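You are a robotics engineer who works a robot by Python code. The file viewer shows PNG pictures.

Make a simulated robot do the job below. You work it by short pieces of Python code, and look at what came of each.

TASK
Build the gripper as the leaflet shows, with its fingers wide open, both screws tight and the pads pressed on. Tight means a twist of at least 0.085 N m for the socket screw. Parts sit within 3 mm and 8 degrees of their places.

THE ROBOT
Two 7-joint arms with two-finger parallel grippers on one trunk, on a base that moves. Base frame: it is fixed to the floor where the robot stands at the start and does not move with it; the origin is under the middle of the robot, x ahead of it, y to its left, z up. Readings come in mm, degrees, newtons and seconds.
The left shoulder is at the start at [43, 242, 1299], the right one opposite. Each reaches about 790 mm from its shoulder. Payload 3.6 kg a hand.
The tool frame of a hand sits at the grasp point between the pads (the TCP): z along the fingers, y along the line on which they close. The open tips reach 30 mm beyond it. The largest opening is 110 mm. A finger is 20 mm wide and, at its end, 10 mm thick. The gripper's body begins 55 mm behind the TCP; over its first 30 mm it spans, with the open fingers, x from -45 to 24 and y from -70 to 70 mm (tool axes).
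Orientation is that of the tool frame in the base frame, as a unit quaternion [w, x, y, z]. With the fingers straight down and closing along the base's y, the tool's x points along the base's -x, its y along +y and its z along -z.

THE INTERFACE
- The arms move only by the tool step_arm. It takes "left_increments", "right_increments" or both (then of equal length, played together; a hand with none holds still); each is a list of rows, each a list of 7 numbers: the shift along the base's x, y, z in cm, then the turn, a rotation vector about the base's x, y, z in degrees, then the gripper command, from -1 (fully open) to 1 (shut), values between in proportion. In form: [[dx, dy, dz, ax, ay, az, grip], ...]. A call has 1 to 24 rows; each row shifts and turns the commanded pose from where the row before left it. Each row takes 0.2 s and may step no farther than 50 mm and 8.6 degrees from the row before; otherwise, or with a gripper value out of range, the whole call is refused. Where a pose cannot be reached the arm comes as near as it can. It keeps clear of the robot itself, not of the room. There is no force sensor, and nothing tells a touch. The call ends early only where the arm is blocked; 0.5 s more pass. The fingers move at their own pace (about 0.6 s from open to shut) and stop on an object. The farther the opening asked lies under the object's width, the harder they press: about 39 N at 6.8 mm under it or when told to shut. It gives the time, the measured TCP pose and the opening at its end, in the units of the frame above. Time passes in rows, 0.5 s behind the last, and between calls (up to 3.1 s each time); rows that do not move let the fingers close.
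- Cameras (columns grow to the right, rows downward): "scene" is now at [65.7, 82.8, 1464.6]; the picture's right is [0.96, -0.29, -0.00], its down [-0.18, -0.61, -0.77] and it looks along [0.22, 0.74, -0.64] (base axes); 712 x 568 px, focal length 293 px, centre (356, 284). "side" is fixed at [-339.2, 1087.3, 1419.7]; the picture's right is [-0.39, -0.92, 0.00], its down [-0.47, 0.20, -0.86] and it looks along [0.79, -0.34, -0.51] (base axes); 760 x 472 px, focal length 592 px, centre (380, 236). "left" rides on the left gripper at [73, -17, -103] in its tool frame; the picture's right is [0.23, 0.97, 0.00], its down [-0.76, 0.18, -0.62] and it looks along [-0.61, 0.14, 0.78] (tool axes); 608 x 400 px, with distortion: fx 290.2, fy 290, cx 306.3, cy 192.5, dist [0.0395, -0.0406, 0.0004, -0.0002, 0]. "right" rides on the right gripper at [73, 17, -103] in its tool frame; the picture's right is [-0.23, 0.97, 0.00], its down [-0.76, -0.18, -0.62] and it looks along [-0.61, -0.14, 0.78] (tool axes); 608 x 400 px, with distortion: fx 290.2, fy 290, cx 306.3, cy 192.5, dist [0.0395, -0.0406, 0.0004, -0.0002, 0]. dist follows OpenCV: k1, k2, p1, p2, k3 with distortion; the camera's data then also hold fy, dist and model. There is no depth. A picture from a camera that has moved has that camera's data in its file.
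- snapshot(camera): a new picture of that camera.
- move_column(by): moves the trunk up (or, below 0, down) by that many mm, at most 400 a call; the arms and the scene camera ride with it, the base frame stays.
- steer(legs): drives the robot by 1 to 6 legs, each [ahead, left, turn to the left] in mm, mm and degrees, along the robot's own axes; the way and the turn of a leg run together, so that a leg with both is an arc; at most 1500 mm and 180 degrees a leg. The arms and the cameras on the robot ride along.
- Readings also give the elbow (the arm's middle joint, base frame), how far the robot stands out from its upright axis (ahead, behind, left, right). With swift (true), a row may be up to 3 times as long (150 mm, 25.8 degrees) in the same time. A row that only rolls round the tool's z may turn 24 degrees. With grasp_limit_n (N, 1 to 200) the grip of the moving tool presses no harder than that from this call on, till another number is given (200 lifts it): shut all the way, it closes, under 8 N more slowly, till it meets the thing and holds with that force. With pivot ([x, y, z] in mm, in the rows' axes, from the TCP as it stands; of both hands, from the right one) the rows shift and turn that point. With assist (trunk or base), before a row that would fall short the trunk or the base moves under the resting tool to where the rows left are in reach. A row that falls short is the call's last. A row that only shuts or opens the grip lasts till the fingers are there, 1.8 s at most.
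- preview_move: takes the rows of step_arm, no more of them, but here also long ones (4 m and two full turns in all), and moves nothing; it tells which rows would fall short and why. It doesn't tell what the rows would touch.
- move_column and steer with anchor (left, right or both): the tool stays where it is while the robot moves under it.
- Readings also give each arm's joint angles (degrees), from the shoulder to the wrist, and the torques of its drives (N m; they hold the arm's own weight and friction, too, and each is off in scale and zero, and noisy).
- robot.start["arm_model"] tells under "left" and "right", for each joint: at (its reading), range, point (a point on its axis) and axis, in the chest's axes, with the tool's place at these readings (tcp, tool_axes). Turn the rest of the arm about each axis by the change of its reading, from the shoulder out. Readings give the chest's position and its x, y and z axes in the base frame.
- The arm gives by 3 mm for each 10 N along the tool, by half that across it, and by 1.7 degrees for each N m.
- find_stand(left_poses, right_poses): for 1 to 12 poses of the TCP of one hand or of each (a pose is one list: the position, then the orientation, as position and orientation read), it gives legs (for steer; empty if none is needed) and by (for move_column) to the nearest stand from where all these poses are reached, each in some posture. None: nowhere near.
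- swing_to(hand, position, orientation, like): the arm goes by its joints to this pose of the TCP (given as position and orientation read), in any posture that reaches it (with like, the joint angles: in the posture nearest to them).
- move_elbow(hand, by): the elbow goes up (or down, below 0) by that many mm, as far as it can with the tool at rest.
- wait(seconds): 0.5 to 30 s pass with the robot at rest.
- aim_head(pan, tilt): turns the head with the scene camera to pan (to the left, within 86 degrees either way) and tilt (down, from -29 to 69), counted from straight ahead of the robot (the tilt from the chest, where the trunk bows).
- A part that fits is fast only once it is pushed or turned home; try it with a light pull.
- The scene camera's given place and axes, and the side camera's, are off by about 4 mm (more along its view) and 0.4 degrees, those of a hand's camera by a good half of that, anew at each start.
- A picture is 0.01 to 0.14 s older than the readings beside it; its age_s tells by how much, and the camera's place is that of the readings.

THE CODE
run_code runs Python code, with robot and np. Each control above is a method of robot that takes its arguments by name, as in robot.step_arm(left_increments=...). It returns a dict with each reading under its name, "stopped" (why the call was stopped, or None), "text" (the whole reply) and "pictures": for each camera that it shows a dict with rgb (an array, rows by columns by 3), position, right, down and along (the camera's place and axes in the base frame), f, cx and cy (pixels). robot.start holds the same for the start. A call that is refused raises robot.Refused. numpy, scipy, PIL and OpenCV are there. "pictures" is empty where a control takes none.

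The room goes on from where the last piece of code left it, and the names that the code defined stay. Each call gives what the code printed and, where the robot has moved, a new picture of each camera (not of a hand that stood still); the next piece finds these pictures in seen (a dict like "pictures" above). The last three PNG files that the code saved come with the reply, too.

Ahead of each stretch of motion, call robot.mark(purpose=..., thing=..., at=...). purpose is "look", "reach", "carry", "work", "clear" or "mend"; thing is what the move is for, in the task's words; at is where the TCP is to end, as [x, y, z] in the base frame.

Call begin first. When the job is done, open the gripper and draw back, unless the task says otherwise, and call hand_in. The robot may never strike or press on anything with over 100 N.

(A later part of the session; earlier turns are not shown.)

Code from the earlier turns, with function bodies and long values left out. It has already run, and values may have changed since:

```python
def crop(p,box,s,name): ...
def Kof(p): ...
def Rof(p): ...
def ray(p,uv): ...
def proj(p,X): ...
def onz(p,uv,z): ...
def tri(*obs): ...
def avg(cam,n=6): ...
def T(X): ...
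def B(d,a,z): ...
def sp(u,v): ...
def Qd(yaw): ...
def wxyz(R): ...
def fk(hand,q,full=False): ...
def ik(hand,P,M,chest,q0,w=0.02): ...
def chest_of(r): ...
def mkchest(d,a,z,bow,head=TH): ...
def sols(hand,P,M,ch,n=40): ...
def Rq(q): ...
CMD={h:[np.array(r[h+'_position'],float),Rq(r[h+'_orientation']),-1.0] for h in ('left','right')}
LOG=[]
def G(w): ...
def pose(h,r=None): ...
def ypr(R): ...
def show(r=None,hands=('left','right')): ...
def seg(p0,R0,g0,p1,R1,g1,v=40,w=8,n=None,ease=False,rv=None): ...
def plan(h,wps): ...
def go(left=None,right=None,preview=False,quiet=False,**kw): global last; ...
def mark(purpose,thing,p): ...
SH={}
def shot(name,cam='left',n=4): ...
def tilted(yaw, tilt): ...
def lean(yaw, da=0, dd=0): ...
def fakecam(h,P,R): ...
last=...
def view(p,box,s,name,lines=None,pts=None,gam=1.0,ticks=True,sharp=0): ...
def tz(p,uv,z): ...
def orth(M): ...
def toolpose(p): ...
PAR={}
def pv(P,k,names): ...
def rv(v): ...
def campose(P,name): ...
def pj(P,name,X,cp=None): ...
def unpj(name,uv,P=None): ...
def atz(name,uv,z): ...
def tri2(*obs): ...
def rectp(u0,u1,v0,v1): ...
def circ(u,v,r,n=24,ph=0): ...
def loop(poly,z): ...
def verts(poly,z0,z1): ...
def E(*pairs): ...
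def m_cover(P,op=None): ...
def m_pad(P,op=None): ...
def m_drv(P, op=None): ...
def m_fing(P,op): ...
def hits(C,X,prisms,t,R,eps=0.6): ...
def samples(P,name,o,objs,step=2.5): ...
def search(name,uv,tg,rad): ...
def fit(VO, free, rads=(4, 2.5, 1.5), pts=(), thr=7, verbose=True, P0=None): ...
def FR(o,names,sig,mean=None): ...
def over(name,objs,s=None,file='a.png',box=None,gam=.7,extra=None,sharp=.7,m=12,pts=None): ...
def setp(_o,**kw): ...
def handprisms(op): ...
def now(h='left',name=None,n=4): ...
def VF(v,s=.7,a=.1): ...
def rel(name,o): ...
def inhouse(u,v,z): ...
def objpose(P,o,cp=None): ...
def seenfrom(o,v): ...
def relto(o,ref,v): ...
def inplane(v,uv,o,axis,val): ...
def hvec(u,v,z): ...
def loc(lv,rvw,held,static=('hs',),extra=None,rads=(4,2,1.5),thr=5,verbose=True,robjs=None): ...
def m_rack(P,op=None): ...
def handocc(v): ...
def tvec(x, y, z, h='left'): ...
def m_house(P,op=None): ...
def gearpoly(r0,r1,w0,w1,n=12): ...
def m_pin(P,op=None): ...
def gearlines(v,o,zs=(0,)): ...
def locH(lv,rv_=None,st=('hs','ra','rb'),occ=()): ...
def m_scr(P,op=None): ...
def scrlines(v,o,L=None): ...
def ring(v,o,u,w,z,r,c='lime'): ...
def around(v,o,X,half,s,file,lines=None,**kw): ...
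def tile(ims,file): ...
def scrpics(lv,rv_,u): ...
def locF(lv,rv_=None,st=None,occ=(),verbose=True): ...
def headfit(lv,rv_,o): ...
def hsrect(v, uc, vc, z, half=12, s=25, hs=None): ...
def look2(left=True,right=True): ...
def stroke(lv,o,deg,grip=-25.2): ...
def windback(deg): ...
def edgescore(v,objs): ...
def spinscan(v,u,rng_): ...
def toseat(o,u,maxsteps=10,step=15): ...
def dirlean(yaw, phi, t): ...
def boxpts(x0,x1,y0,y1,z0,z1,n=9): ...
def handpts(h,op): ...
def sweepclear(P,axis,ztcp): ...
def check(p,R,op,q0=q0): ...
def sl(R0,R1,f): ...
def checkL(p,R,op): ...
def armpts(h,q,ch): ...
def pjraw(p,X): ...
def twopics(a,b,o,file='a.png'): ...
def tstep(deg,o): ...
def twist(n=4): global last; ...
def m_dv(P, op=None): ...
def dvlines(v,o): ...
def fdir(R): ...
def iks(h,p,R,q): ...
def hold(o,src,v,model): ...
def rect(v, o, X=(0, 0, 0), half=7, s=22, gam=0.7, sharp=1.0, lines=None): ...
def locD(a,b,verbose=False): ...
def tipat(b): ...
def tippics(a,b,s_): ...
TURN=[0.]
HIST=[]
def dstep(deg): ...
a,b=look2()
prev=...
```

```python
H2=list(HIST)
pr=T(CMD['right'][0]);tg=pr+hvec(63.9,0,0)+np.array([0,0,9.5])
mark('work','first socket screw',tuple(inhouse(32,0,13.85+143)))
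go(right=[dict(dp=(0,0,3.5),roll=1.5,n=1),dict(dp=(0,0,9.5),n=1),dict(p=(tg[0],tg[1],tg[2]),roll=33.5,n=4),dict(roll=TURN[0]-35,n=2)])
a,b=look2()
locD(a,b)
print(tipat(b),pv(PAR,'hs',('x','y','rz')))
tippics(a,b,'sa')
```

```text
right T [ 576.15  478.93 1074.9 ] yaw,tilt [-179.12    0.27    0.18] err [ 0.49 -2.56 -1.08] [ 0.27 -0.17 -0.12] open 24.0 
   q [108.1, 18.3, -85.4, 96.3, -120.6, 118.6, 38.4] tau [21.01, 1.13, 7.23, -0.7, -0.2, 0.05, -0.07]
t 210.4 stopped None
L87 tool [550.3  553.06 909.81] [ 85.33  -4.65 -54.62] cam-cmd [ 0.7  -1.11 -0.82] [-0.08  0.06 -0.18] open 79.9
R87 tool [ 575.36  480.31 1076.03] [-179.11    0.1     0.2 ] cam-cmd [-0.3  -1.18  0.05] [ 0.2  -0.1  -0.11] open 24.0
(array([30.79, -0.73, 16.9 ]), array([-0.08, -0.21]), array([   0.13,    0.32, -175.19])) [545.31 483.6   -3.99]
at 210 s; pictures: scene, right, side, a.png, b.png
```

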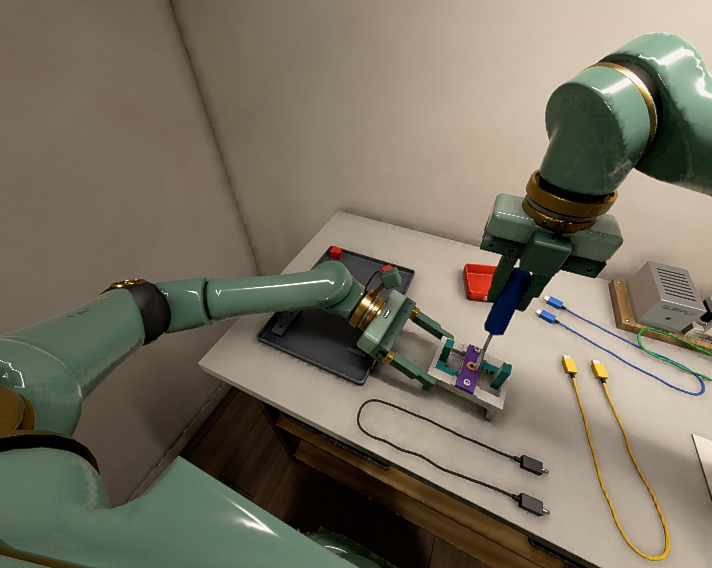

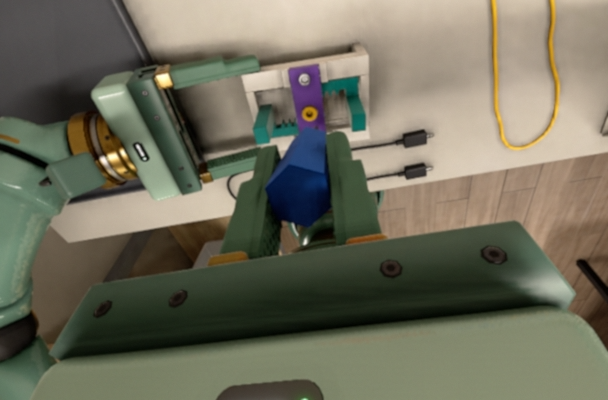

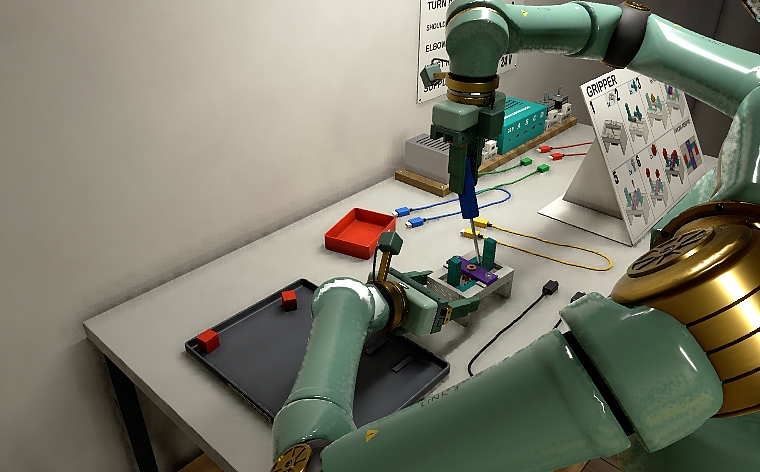

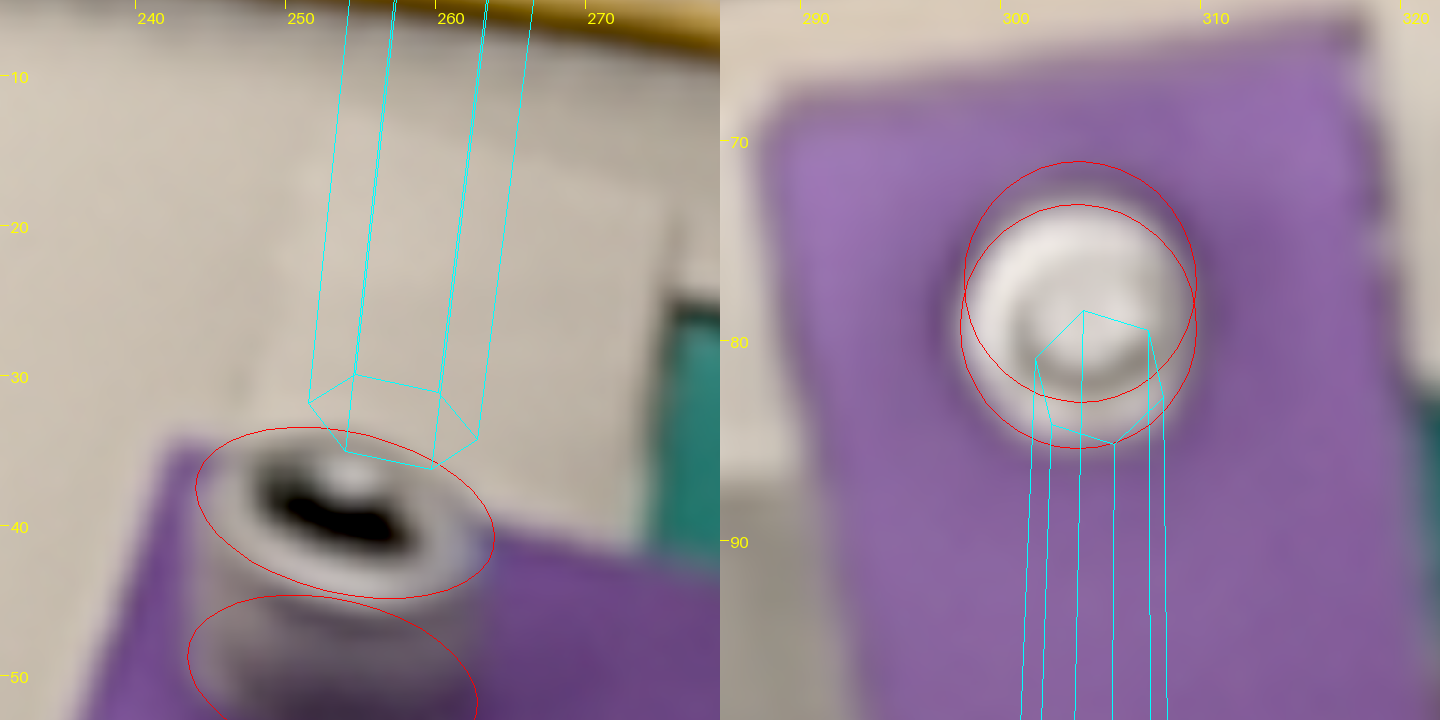

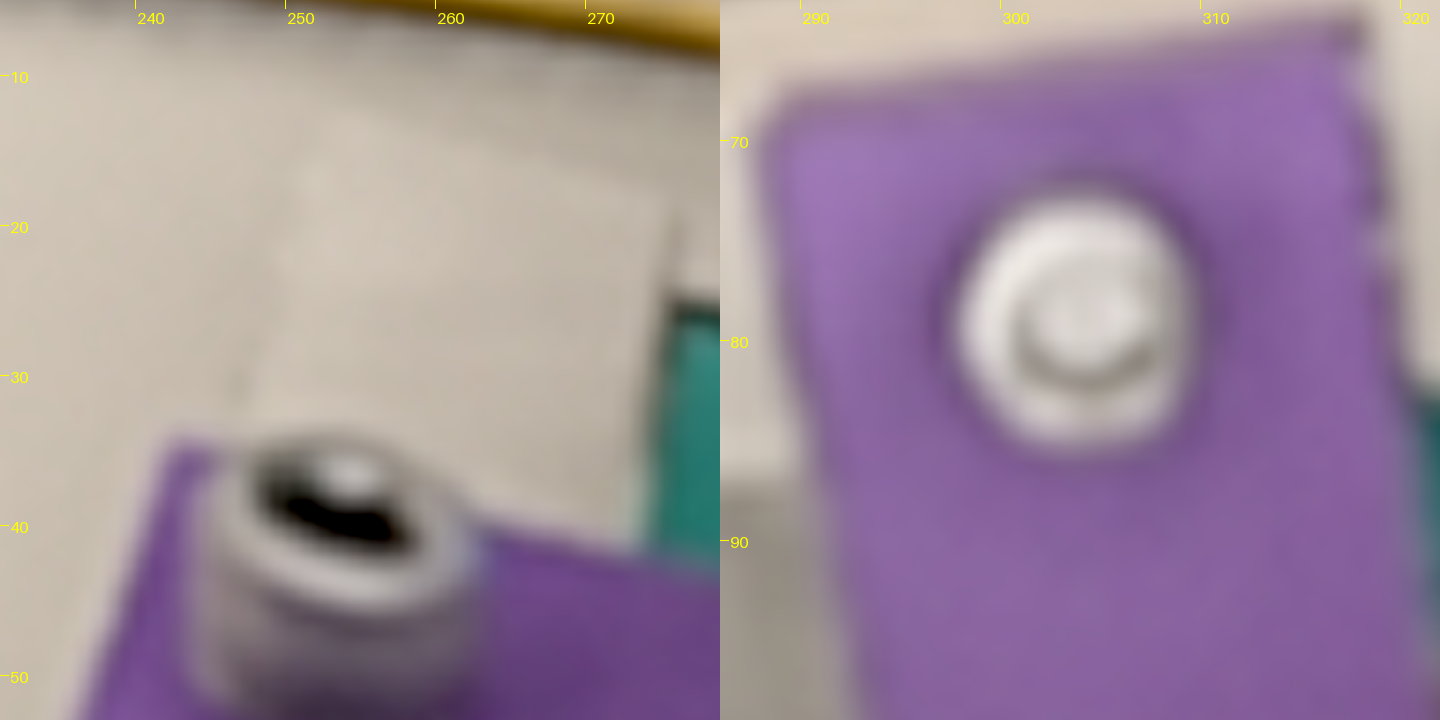

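```python
view(SH[a],(220,0,420,130),7,'a.png',gam=.7,sharp=.7)
view(SH[b],(220,40,400,250),5,'b.png',gam=.6,sharp=.7)
shot('S87','side',4);shot('C87','scene',4)
tile([view(SH['S87'],(420,130,530,310),6,None,gam=.7,sharp=.7),view(SH['C87'],(420,240,560,420),6,None,gam=.7,sharp=.7)],'c.png')
print(LOG[-1]['text'][:1500] if 'text' in LOG[-1] else '')
```

```text
t: 210.4
left_position: [274.6, 730.2, 910.1]
left_orientation: [0.345, 0.656, -0.464, 0.484]
left_opening: 79.9
left_joint angles: [53.7, 41.7, -68.0, 99.3, 140.3, -50.9, 114.5]
left_joint torques: [13.11, 1.65, 7.2, 3.21, 0.59, 0.39, -0.02]
left_elbow: [-48.3, 1013.6, 1006.5]
right_position: [328.0, 673.6, 1074.9]
right_orientation: [-0.002, 0.976, 0.218, 0.002]
right_opening: 24.0
right_joint angles: [108.1, 18.3, -85.4, 96.3, -120.6, 118.6, 38.4]
right_joint torques: [21.01, 1.13, 7.23, -0.7, -0.2, 0.05, -0.07]
right_elbow: [363.9, 386.4, 1229.0]
right joints allow a turn about the tool's z of: [160.0, -210.0]
trunk travel left (down, up): [-293.0, 470.0]
robot x, y, heading: [-108.0, 518.0, 25.0]
stands out: [561.0, 303.0, 504.0, 371.0]
chest position: [-55.8, 537.4, 1179.6]
chest axes: [[0.8969, 0.4145, -0.1545], [-0.4195, 0.9077, -0.0001], [0.1402, 0.0649, 0.988]]
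head pan, tilt: [25.1, 45.9]
at 210 s; pictures: a.png, b.png, c.png
```

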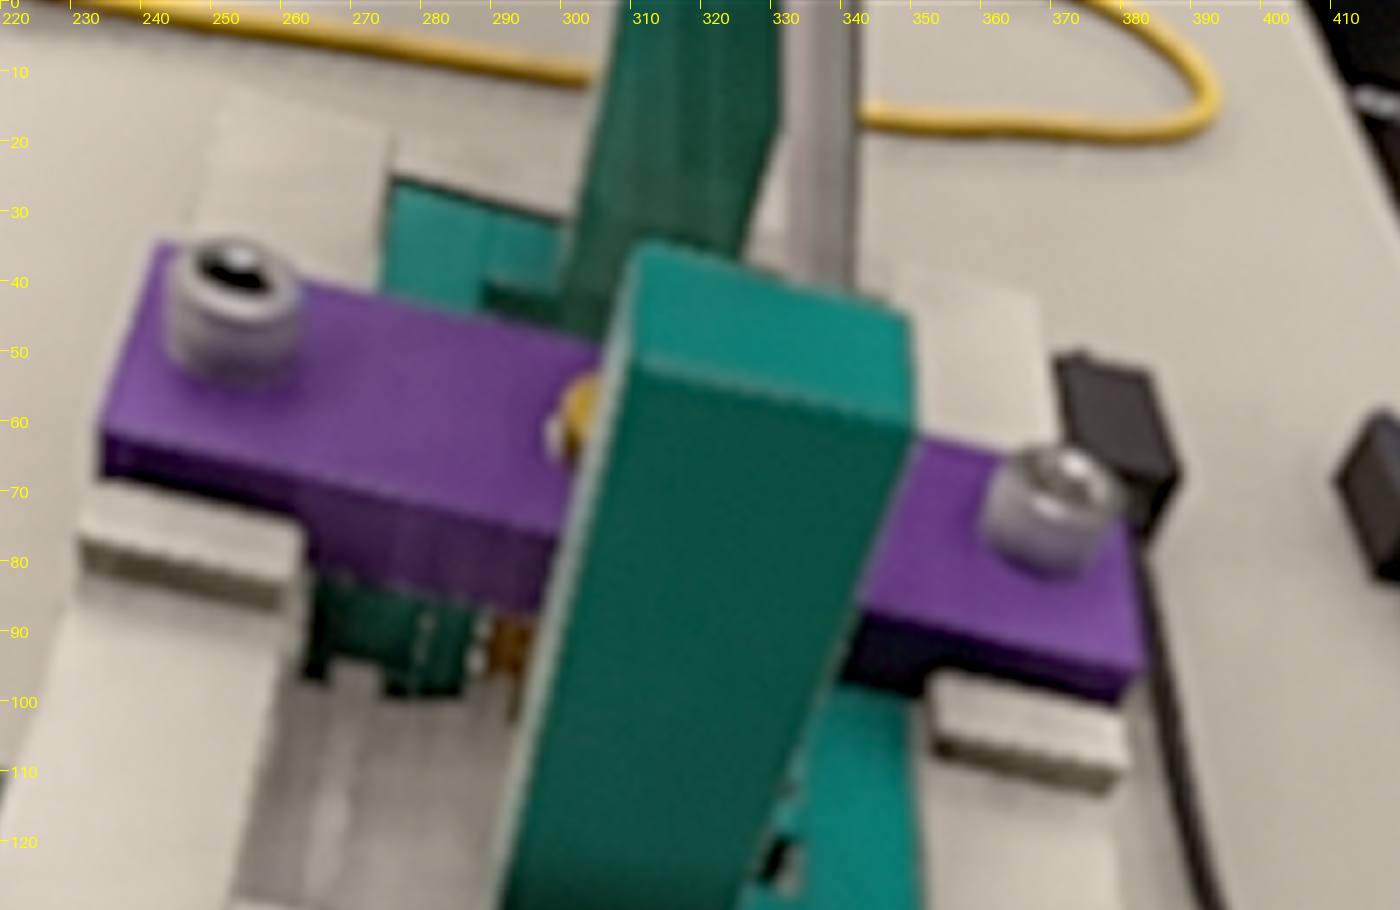

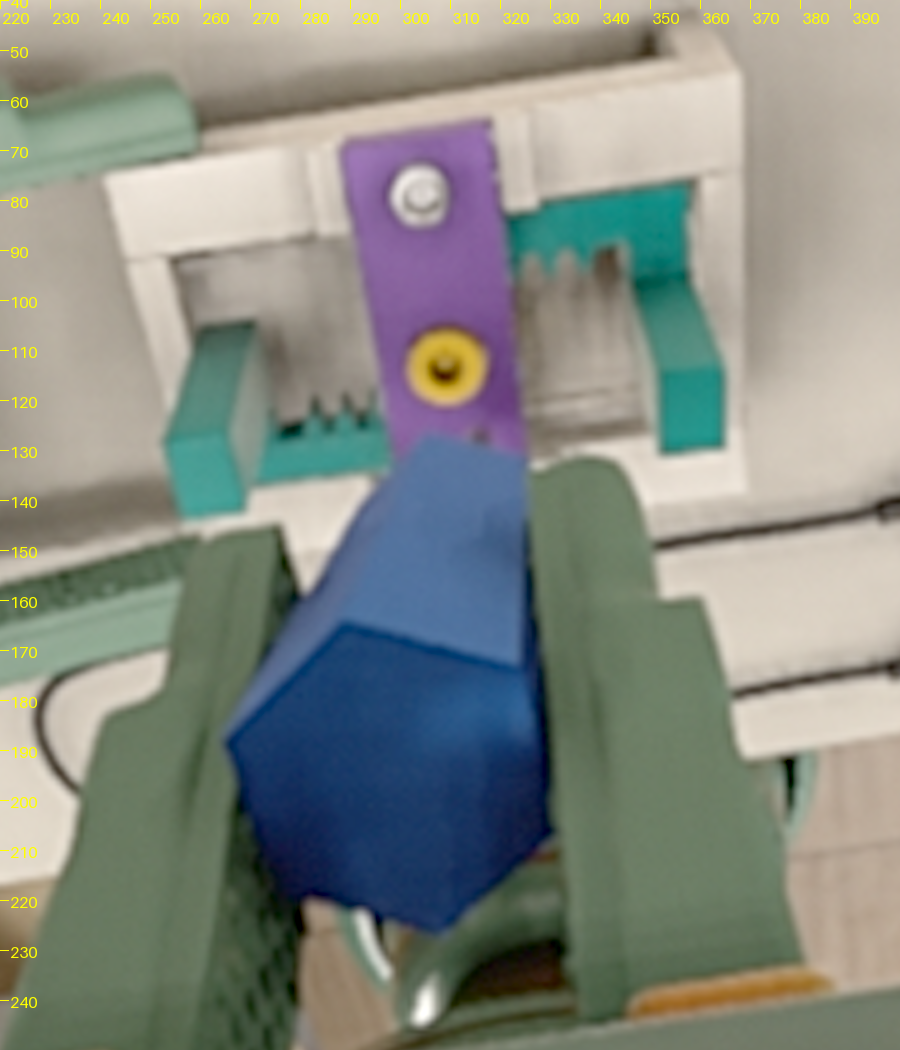

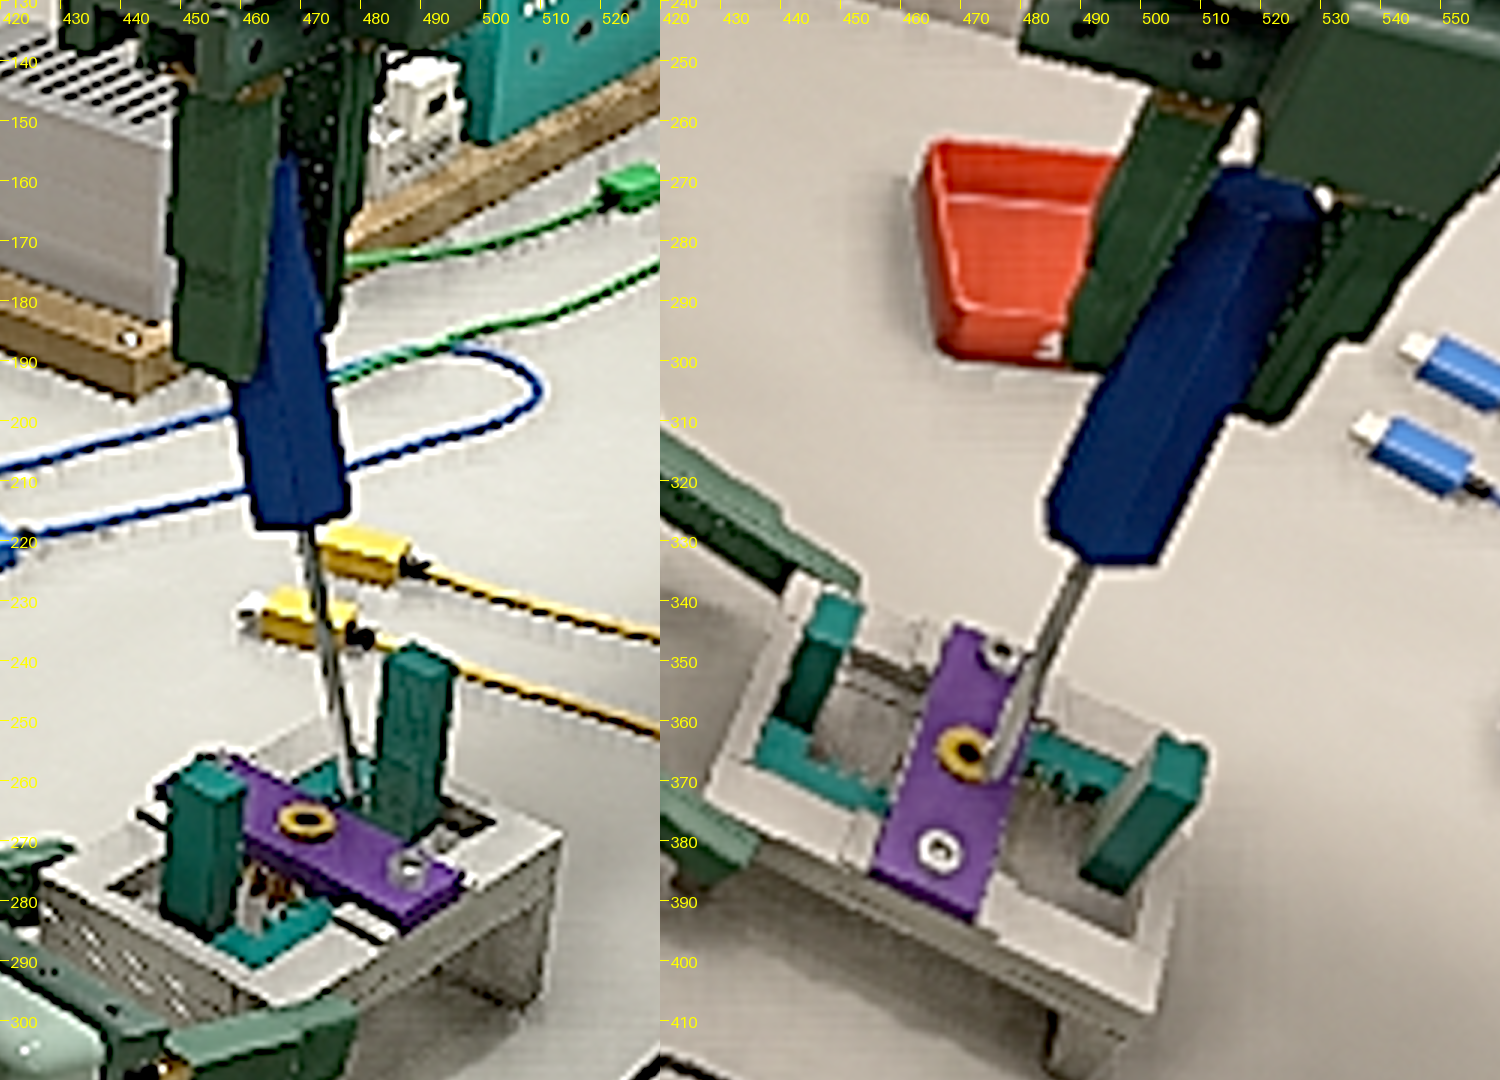

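```python
setp('dr',x=20,y=0,z=-68,rx=0,ry=-17,rz=0)
cs={180:(289,164.5),120:(324,173),60:(330,206),0:(308,226.5),-60:(279,218),-120:(265,188)}
P3=lambda k,z:[13.8*np.cos(np.radians(k)),13.8*np.sin(np.radians(k)),z]
pts=[(b,'dr',P3(k,90),np.array(v,float),1.) for k,v in cs.items()]+[(b,'dr',P3(180,0),np.array((304.5,127.)),1.),(b,'dr',P3(120,0),np.array((325,131.)),1.5)]
fr={'dr.x':8,'dr.y':(.3,-.1),'dr.z':6,'dr.rx':(.3,0),'dr.ry':6,'dr.rz':(.5,0)}
fit({},fr,rads=(2,),pts=pts)
e,r=rel(b,'dr');ax_=rv(r)[:,2];print('axis crosses x=0 at z',(e-e[0]/ax_[0]*ax_)[2],'tip in hand',e-75*ax_,'tip',tipat(b))
o=seenfrom('dr',b)
tile([over(b,['dr'],file=None,s=5,box=(240,100,360,250),extra=dvlines(b,'dr')),view(SH[a],(290,0,390,110),7,None,lines=dvlines(a,o),gam=.7,sharp=.7)],'a.png')
tile([rect(a,'sb'),rect('L65','sa'),rect(a,'sa')],'b.png')
```

```text
dr x=19.54(0.76) y=-0.43(0.24) z=-73.15(1.05) rx=0.00(0.19) ry=-16.80(0.40) rz=1.26(0.41)
axis crosses x=0 at z -8.45188044526357 tip in hand [  41.22   -0.43 -144.94] tip (array([-10.96,  -3.97,  17.89]), array([16.43,  1.19]), array([ -25.3 ,   -0.48, -172.11]))
at 210 s; pictures: a.png, b.png
```

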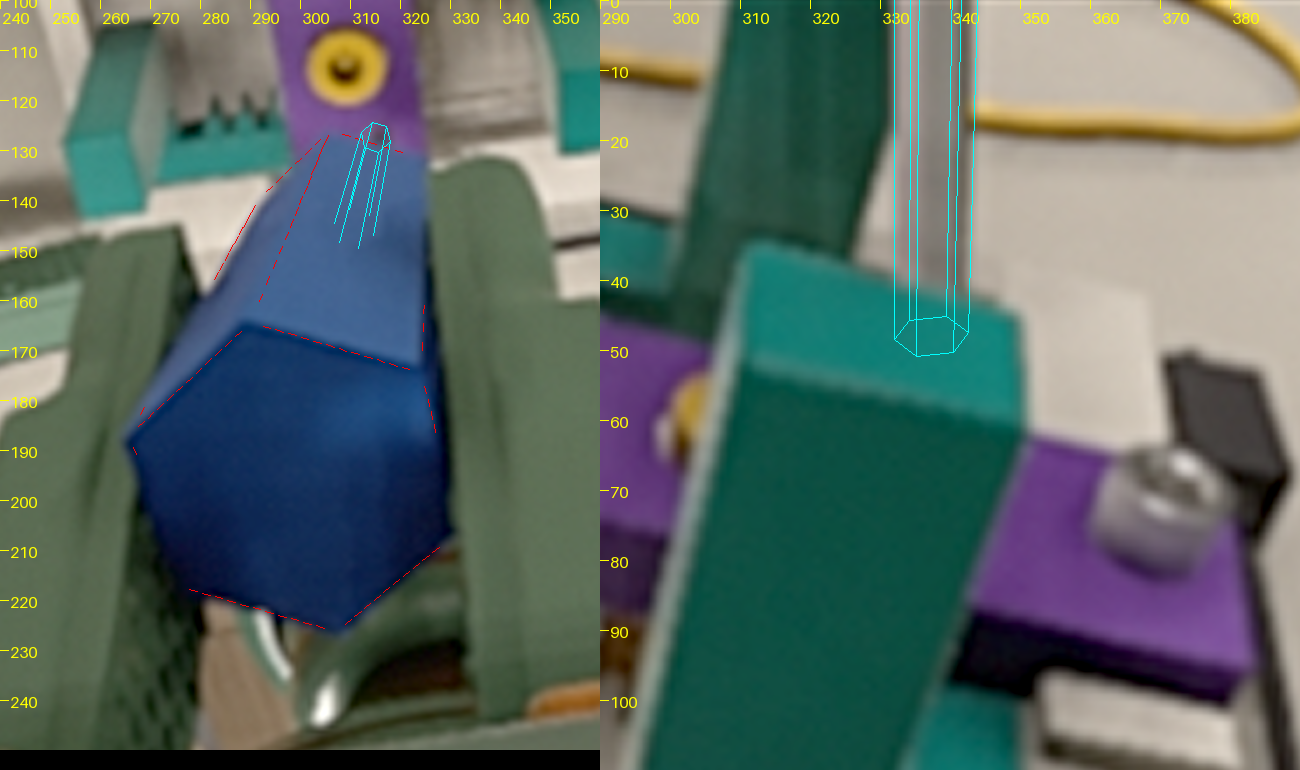

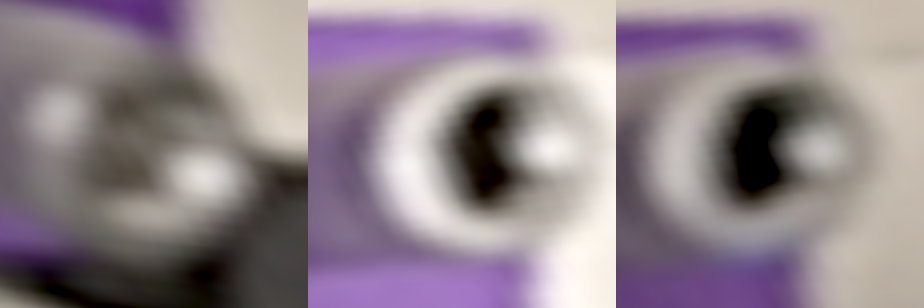

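```python
cp=campose(PAR,b);tcp=cp[2];xh=tvec(1,0,0,'right');Lc=142.5;zh=np.array([0,0,1.])
S=inhouse(-31.95,0,10.9);tip0=S-7.6*xh
def tcpat(th,back=0): return tip0-back*xh-Lc*np.sin(np.radians(th))*xh+(Lc*np.cos(np.radians(th))+8.5)*zh
seq=[tcpat(16.7,4),tcpat(16.7),tcpat(12.5),tcpat(8.3),tcpat(4.5)]
dps=np.diff(np.array([tcp]+seq),axis=0);print(dps)
mark('mend','hex driver',tuple(tcpat(0)))
go(right=[dict(dp=tuple(d),n=n) for d,n in zip(dps,(2,1,1,1,1))],grasp_limit_n=10)
a,b=look2()
setp('dr',x=5.3,y=-.15,z=-75.8,rx=0,ry=-4.5,rz=0)
locD(a,b)
o=seenfrom('dr',b)
tile([over(b,['dr'],file=None,s=5,box=(240,70,360,250),extra=dvlines(b,'dr')),view(SH[a],(320,0,420,110),7,None,lines=dvlines(a,o),gam=.7,sharp=.7)],'a.png')
```

```text
[[ -9.11   6.71  -7.01]
 [ -4.    -0.07   0.  ]
 [-10.1   -0.18   2.63]
 [-10.27  -0.18   1.89]
 [ -9.39  -0.16   1.05]]
right T [ 532.15  484.75 1074.7 ] yaw,tilt [-179.01   -0.25   -0.07] err [-0.64 -2.85  0.16] [-0.16  0.2  -0.01] open 24.4 
   q [107.3, 18.8, -83.4, 105.0, -120.3, 119.6, 46.1] tau [20.83, 0.97, 6.77, -0.85, -0.12, 0.22, -0.17]
t 212.0 stopped None
L88 tool [550.29 552.98 910.02] [ 85.39  -4.6  -54.6 ] cam-cmd [ 0.7  -1.19 -0.61] [-0.01  0.06 -0.12] open 79.9
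R88 tool [ 533.22  484.84 1074.39] [-179.03   -0.14    0.06] cam-cmd [ 0.44 -2.77 -0.15] [ 0.06  0.14 -0.03] open 24.4
at 212 s; pictures: scene, right, side, a.png
```

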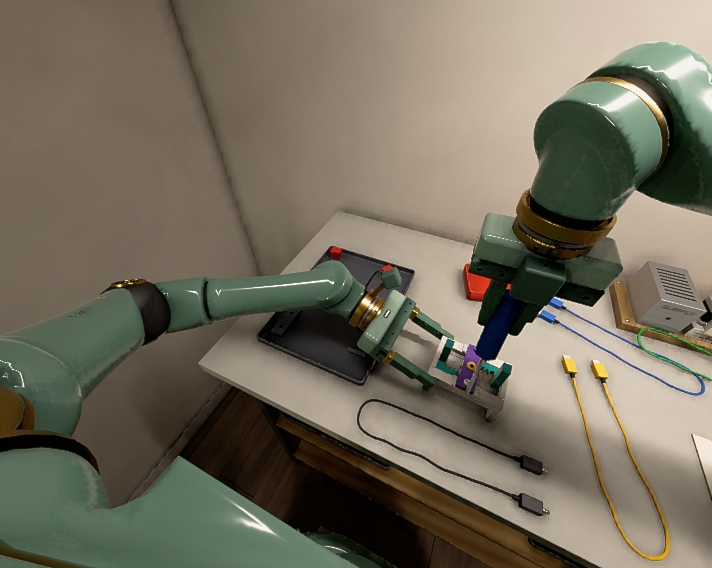

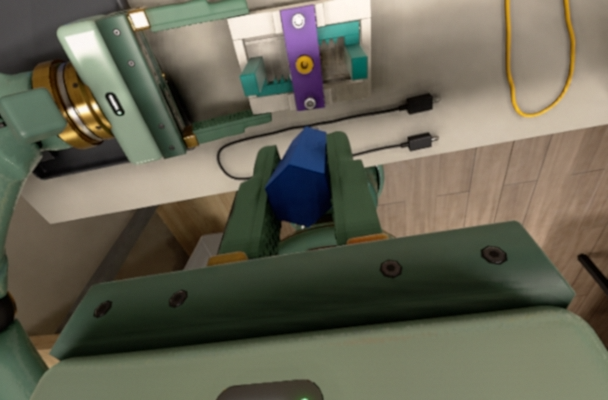

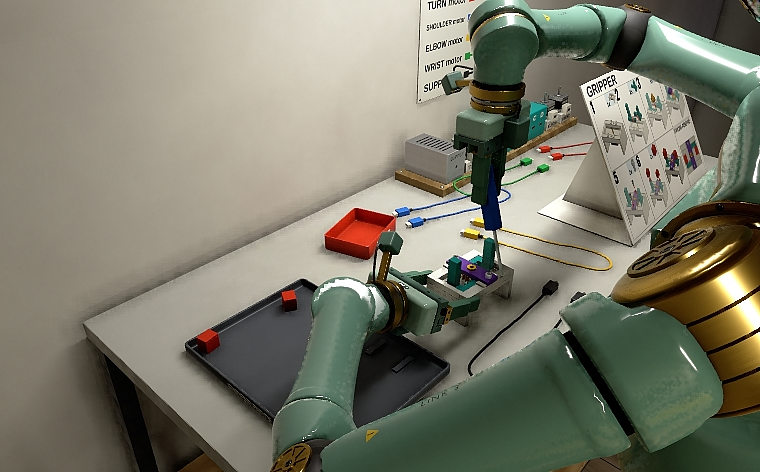

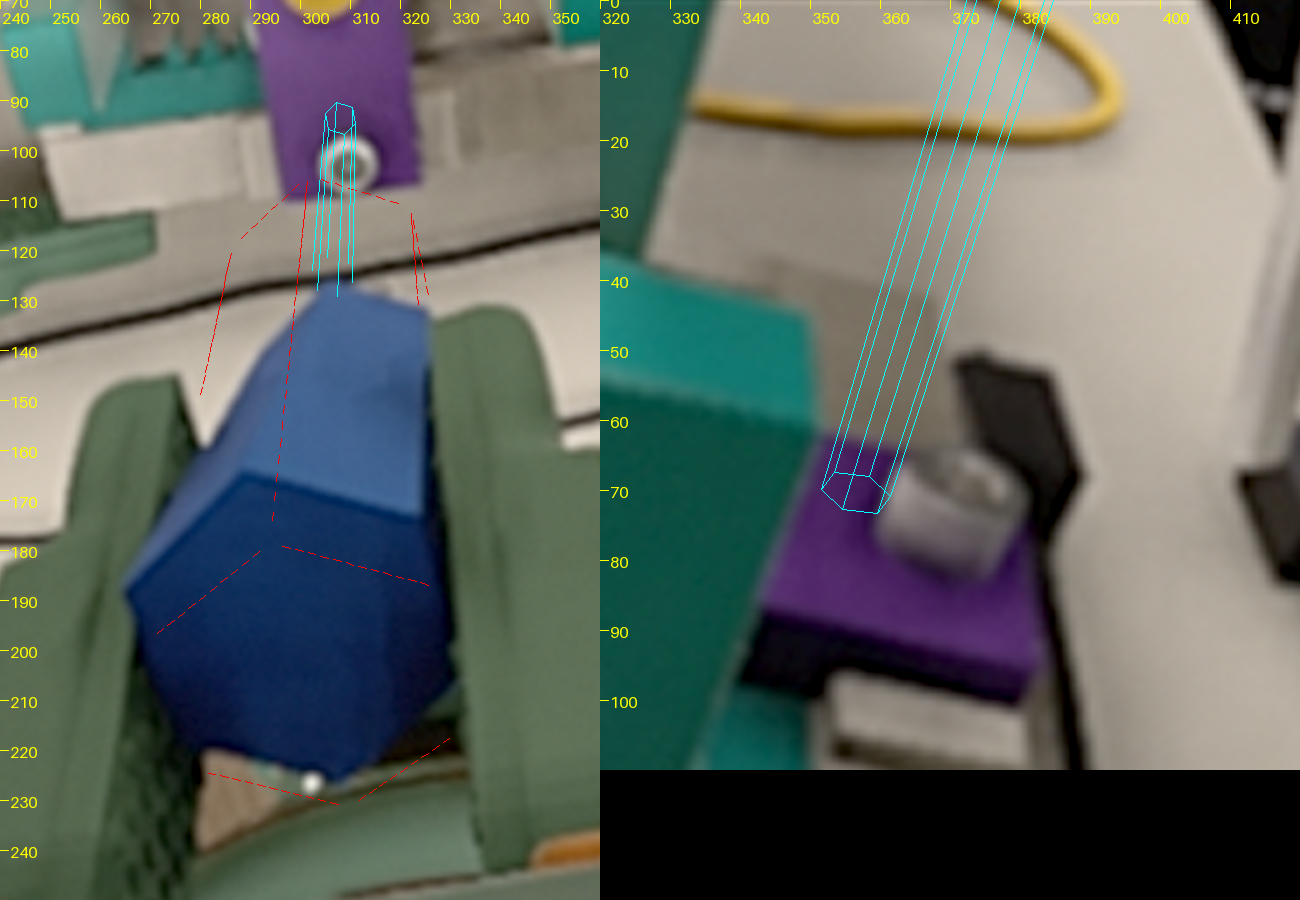

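```python
setp('dr',x=19.5,y=-.4,z=-73.15,rx=0,ry=-16.8,rz=0)
shot('S88','side',4)
tile([view(SH[a],(380,0,460,100),8,None,lines=dvlines(a,o),gam=.9,sharp=.7),view(SH[a],(380,0,460,100),8,None,gam=1.2,sharp=.7)],'a.png')
print(tipat(b))
tile([rect(b,'sb'),rect(b,'sa')],'b.png')
```

```text
(array([-54.09,  -2.22,  16.38]), array([16.64,  1.31]), array([ -25.8 ,   -0.92, -173.24]))
at 212 s; pictures: a.png, b.png
```

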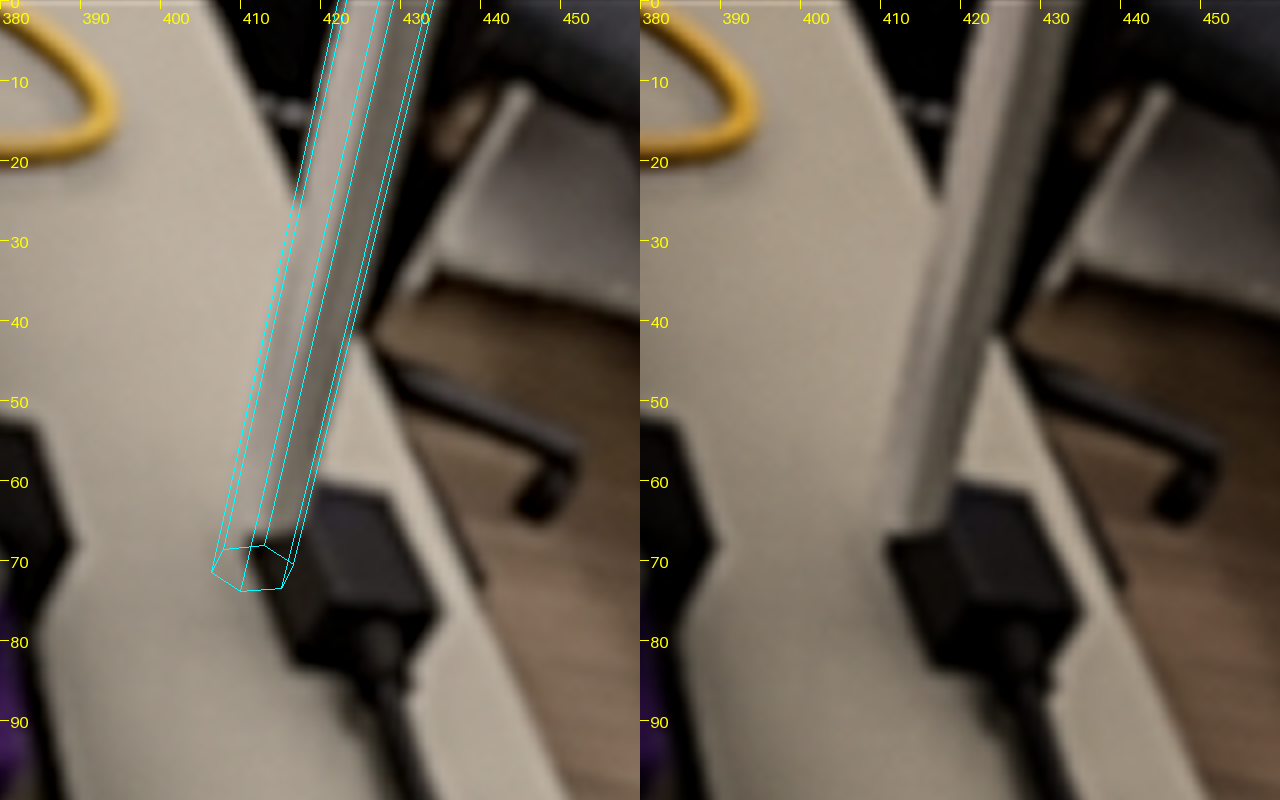

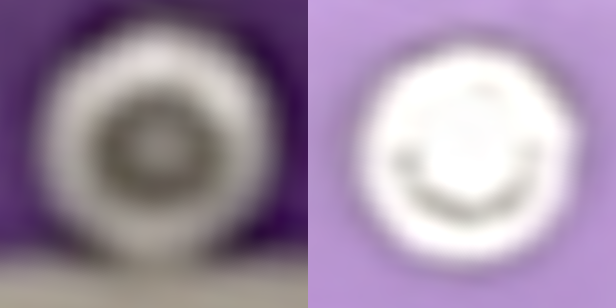

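```python
cs={180:(289,164.3),120:(324,173),60:(330,206),0:(308,226.5),-60:(279,218),-120:(265,188)}
pts=[(b,'dr',P3(k,90),np.array(v,float),1.) for k,v in cs.items()]+[(b,'dr',P3(180,0),np.array((304.5,127.5)),1.),(a,o,[0,0,-75],np.array((413.3,64.0)),.4)]
fit({},{'dr.x':8,'dr.y':(.3,-.1),'dr.z':6,'dr.rx':(.2,0),'dr.ry':6,'dr.rz':(.3,0)},rads=(2,),pts=pts)
e,r=rel(b,'dr');ax_=rv(r)[:,2];print('axis crosses x=0 at z',(e-e[0]/ax_[0]*ax_)[2],'tip in hand',e-75*ax_,'tip',tipat(b))
tp=tipat(b)[0];want=np.array([-20.5,1.0,10.6]);d=want-tp;print(d)
go(right=[dict(dp=hvec(d[0]-3,d[1],-1.5),n=1),dict(dp=hvec(3,0,d[2]+1.5),n=2)])
a,b=look2();locD(a,b);print(tipat(b));o=seenfrom('dr',b)
tile([over(b,['dr'],file=None,s=5,box=(240,70,360,250),extra=dvlines(b,'dr')),view(SH[a],(320,0,420,110),7,None,lines=dvlines(a,o),gam=.7,sharp=.7)],'a.png')
```

```text
dr x=17.90(0.26) y=0.04(0.19) z=-69.68(0.28) rx=-0.07(0.15) ry=-17.35(0.10) rz=0.59(0.27)
axis crosses x=0 at z -12.38729944872803 tip in hand [  40.26   -0.05 -141.27] tip (array([-53.14,  -2.5 ,  20.06]), array([17.17,  1.28]), array([ -26.56,   -0.71, -172.54]))
[32.64  3.5  -9.46]
right T [ 567.38  486.73 1065.6 ] yaw,tilt [-179.01   -0.25   -0.07] err [ 1.79 -2.11  0.52] [-0.16  0.2  -0.01] open 24.4 
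   q [106.4, 17.4, -84.7, 97.6, -122.0, 119.0, 40.2] tau [21.56, 1.55, 6.77, -0.39, -0.17, 0.16, -0.11]
t 213.1 stopped None
L89 tool [550.44 552.62 909.99] [ 85.36  -4.61 -54.6 ] cam-cmd [ 0.85 -1.55 -0.64] [ 0.01  0.05 -0.13] open 79.9
R89 tool [ 567.92  486.49 1066.01] [-179.04   -0.22    0.08] cam-cmd [ 2.33 -2.36  0.92] [ 0.08  0.22 -0.04] open 24.4
(array([-19.73,   2.02,  12.1 ]), array([17.26,  1.27]), array([ -26.71,   -0.69, -172.53]))
at 213 s; pictures: scene, right, side, a.png
```

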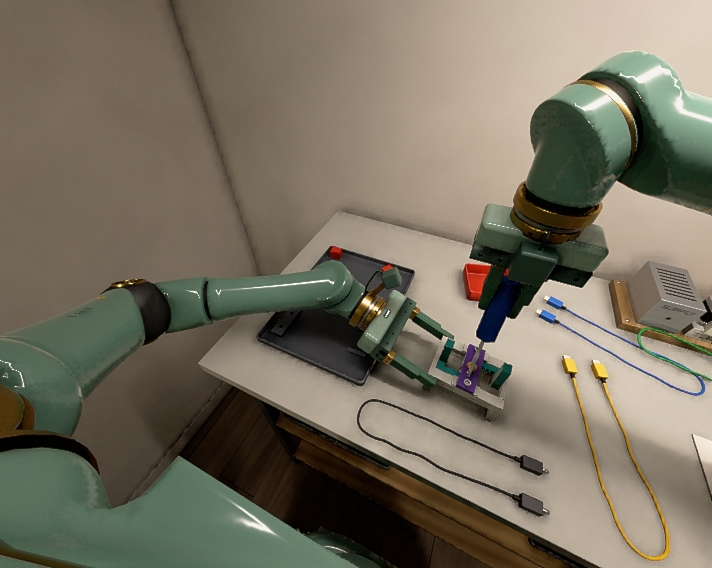

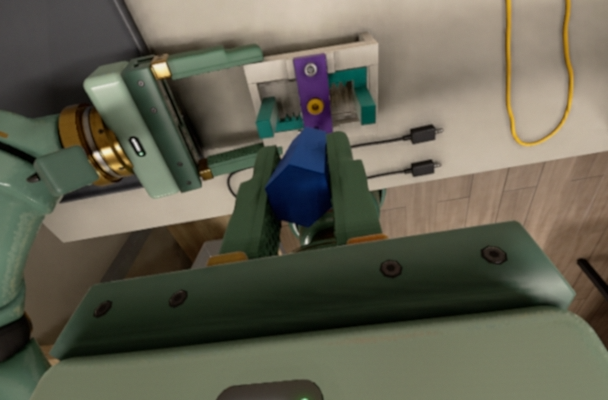

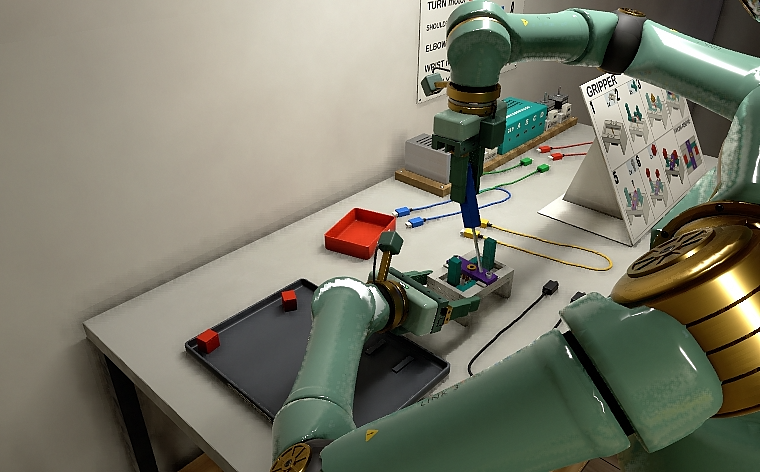

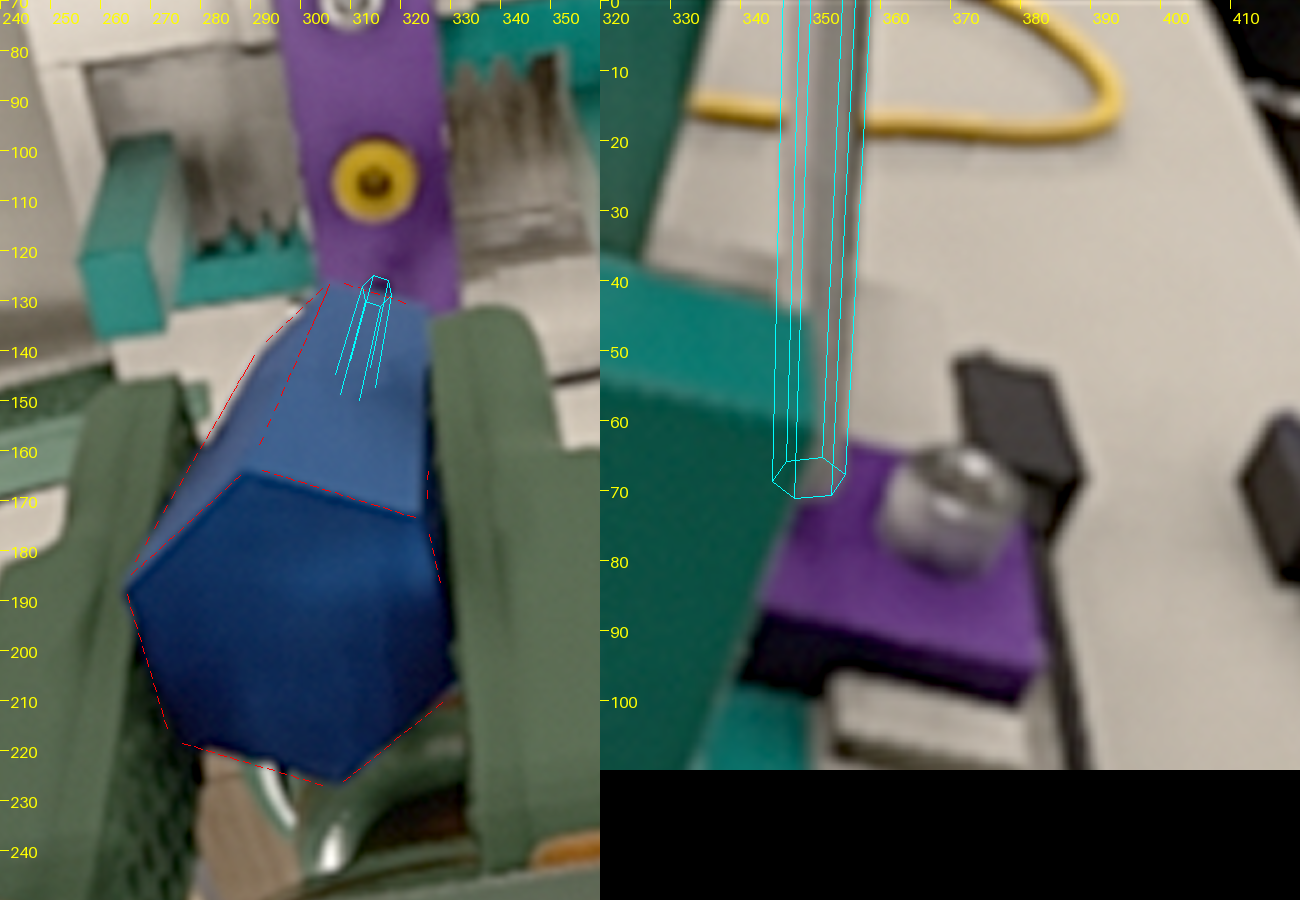

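```python
Lc=135.;th0=17.35
def arc(t0,t1): return tuple(Lc*(np.sin(np.radians(t0))-np.sin(np.radians(t1)))*xh+Lc*(np.cos(np.radians(t1))-np.cos(np.radians(t0)))*zh)
go(right=[dict(dp=hvec(-2,-1.2,-2.1),n=1),dict(dp=tuple(3*xh),n=1),dict(dp=arc(th0,13.5),n=1),dict(dp=arc(13.5,9),n=1),dict(dp=arc(9,4.5),n=1)])
a,b=look2();locD(a,b);o=seenfrom('dr',b)
def setpiv(th,x0=0): setp('dr',x=x0+60*np.sin(np.radians(th)),z=-12.4-60*np.cos(np.radians(th)),ry=-th,rz=0,rx=0)
setpiv(4.5);print(tipat(b))
tile([over(b,['dr'],file=None,s=5,box=(240,70,360,250),extra=dvlines(b,'dr')),view(SH[a],(320,0,420,110),7,None,lines=dvlines(a,o),gam=.7,sharp=.7)],'a.png')
```

```text
right T [ 531.13  486.64 1069.5 ] yaw,tilt [-179.01    0.76   -0.27] err [ 0.28 -0.58  0.79] [ 0.06 -0.81 -0.01] open 24.3 
   q [106.3, 18.6, -83.0, 106.0, -122.2, 120.1, 46.9] tau [17.58, 0.24, 7.29, -0.02, 0.61, 0.49, -0.12]
t 214.5 stopped None
L90 tool [550.62 552.79 907.96] [ 85.35  -5.02 -54.57] cam-cmd [ 1.02 -1.38 -2.67] [-0.01  0.17 -0.52] open 79.9
R90 tool [ 531.18  485.93 1069.53] [-178.94    0.65   -0.19] cam-cmd [ 0.33 -1.29  0.82] [-0.19 -0.65  0.06] open 24.3
(array([-21.73,   0.92,   9.78]), array([3.8 , 0.52]), array([  -5.83,   -0.52, -174.55]))
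at 215 s; pictures: scene, right, side, a.png
```

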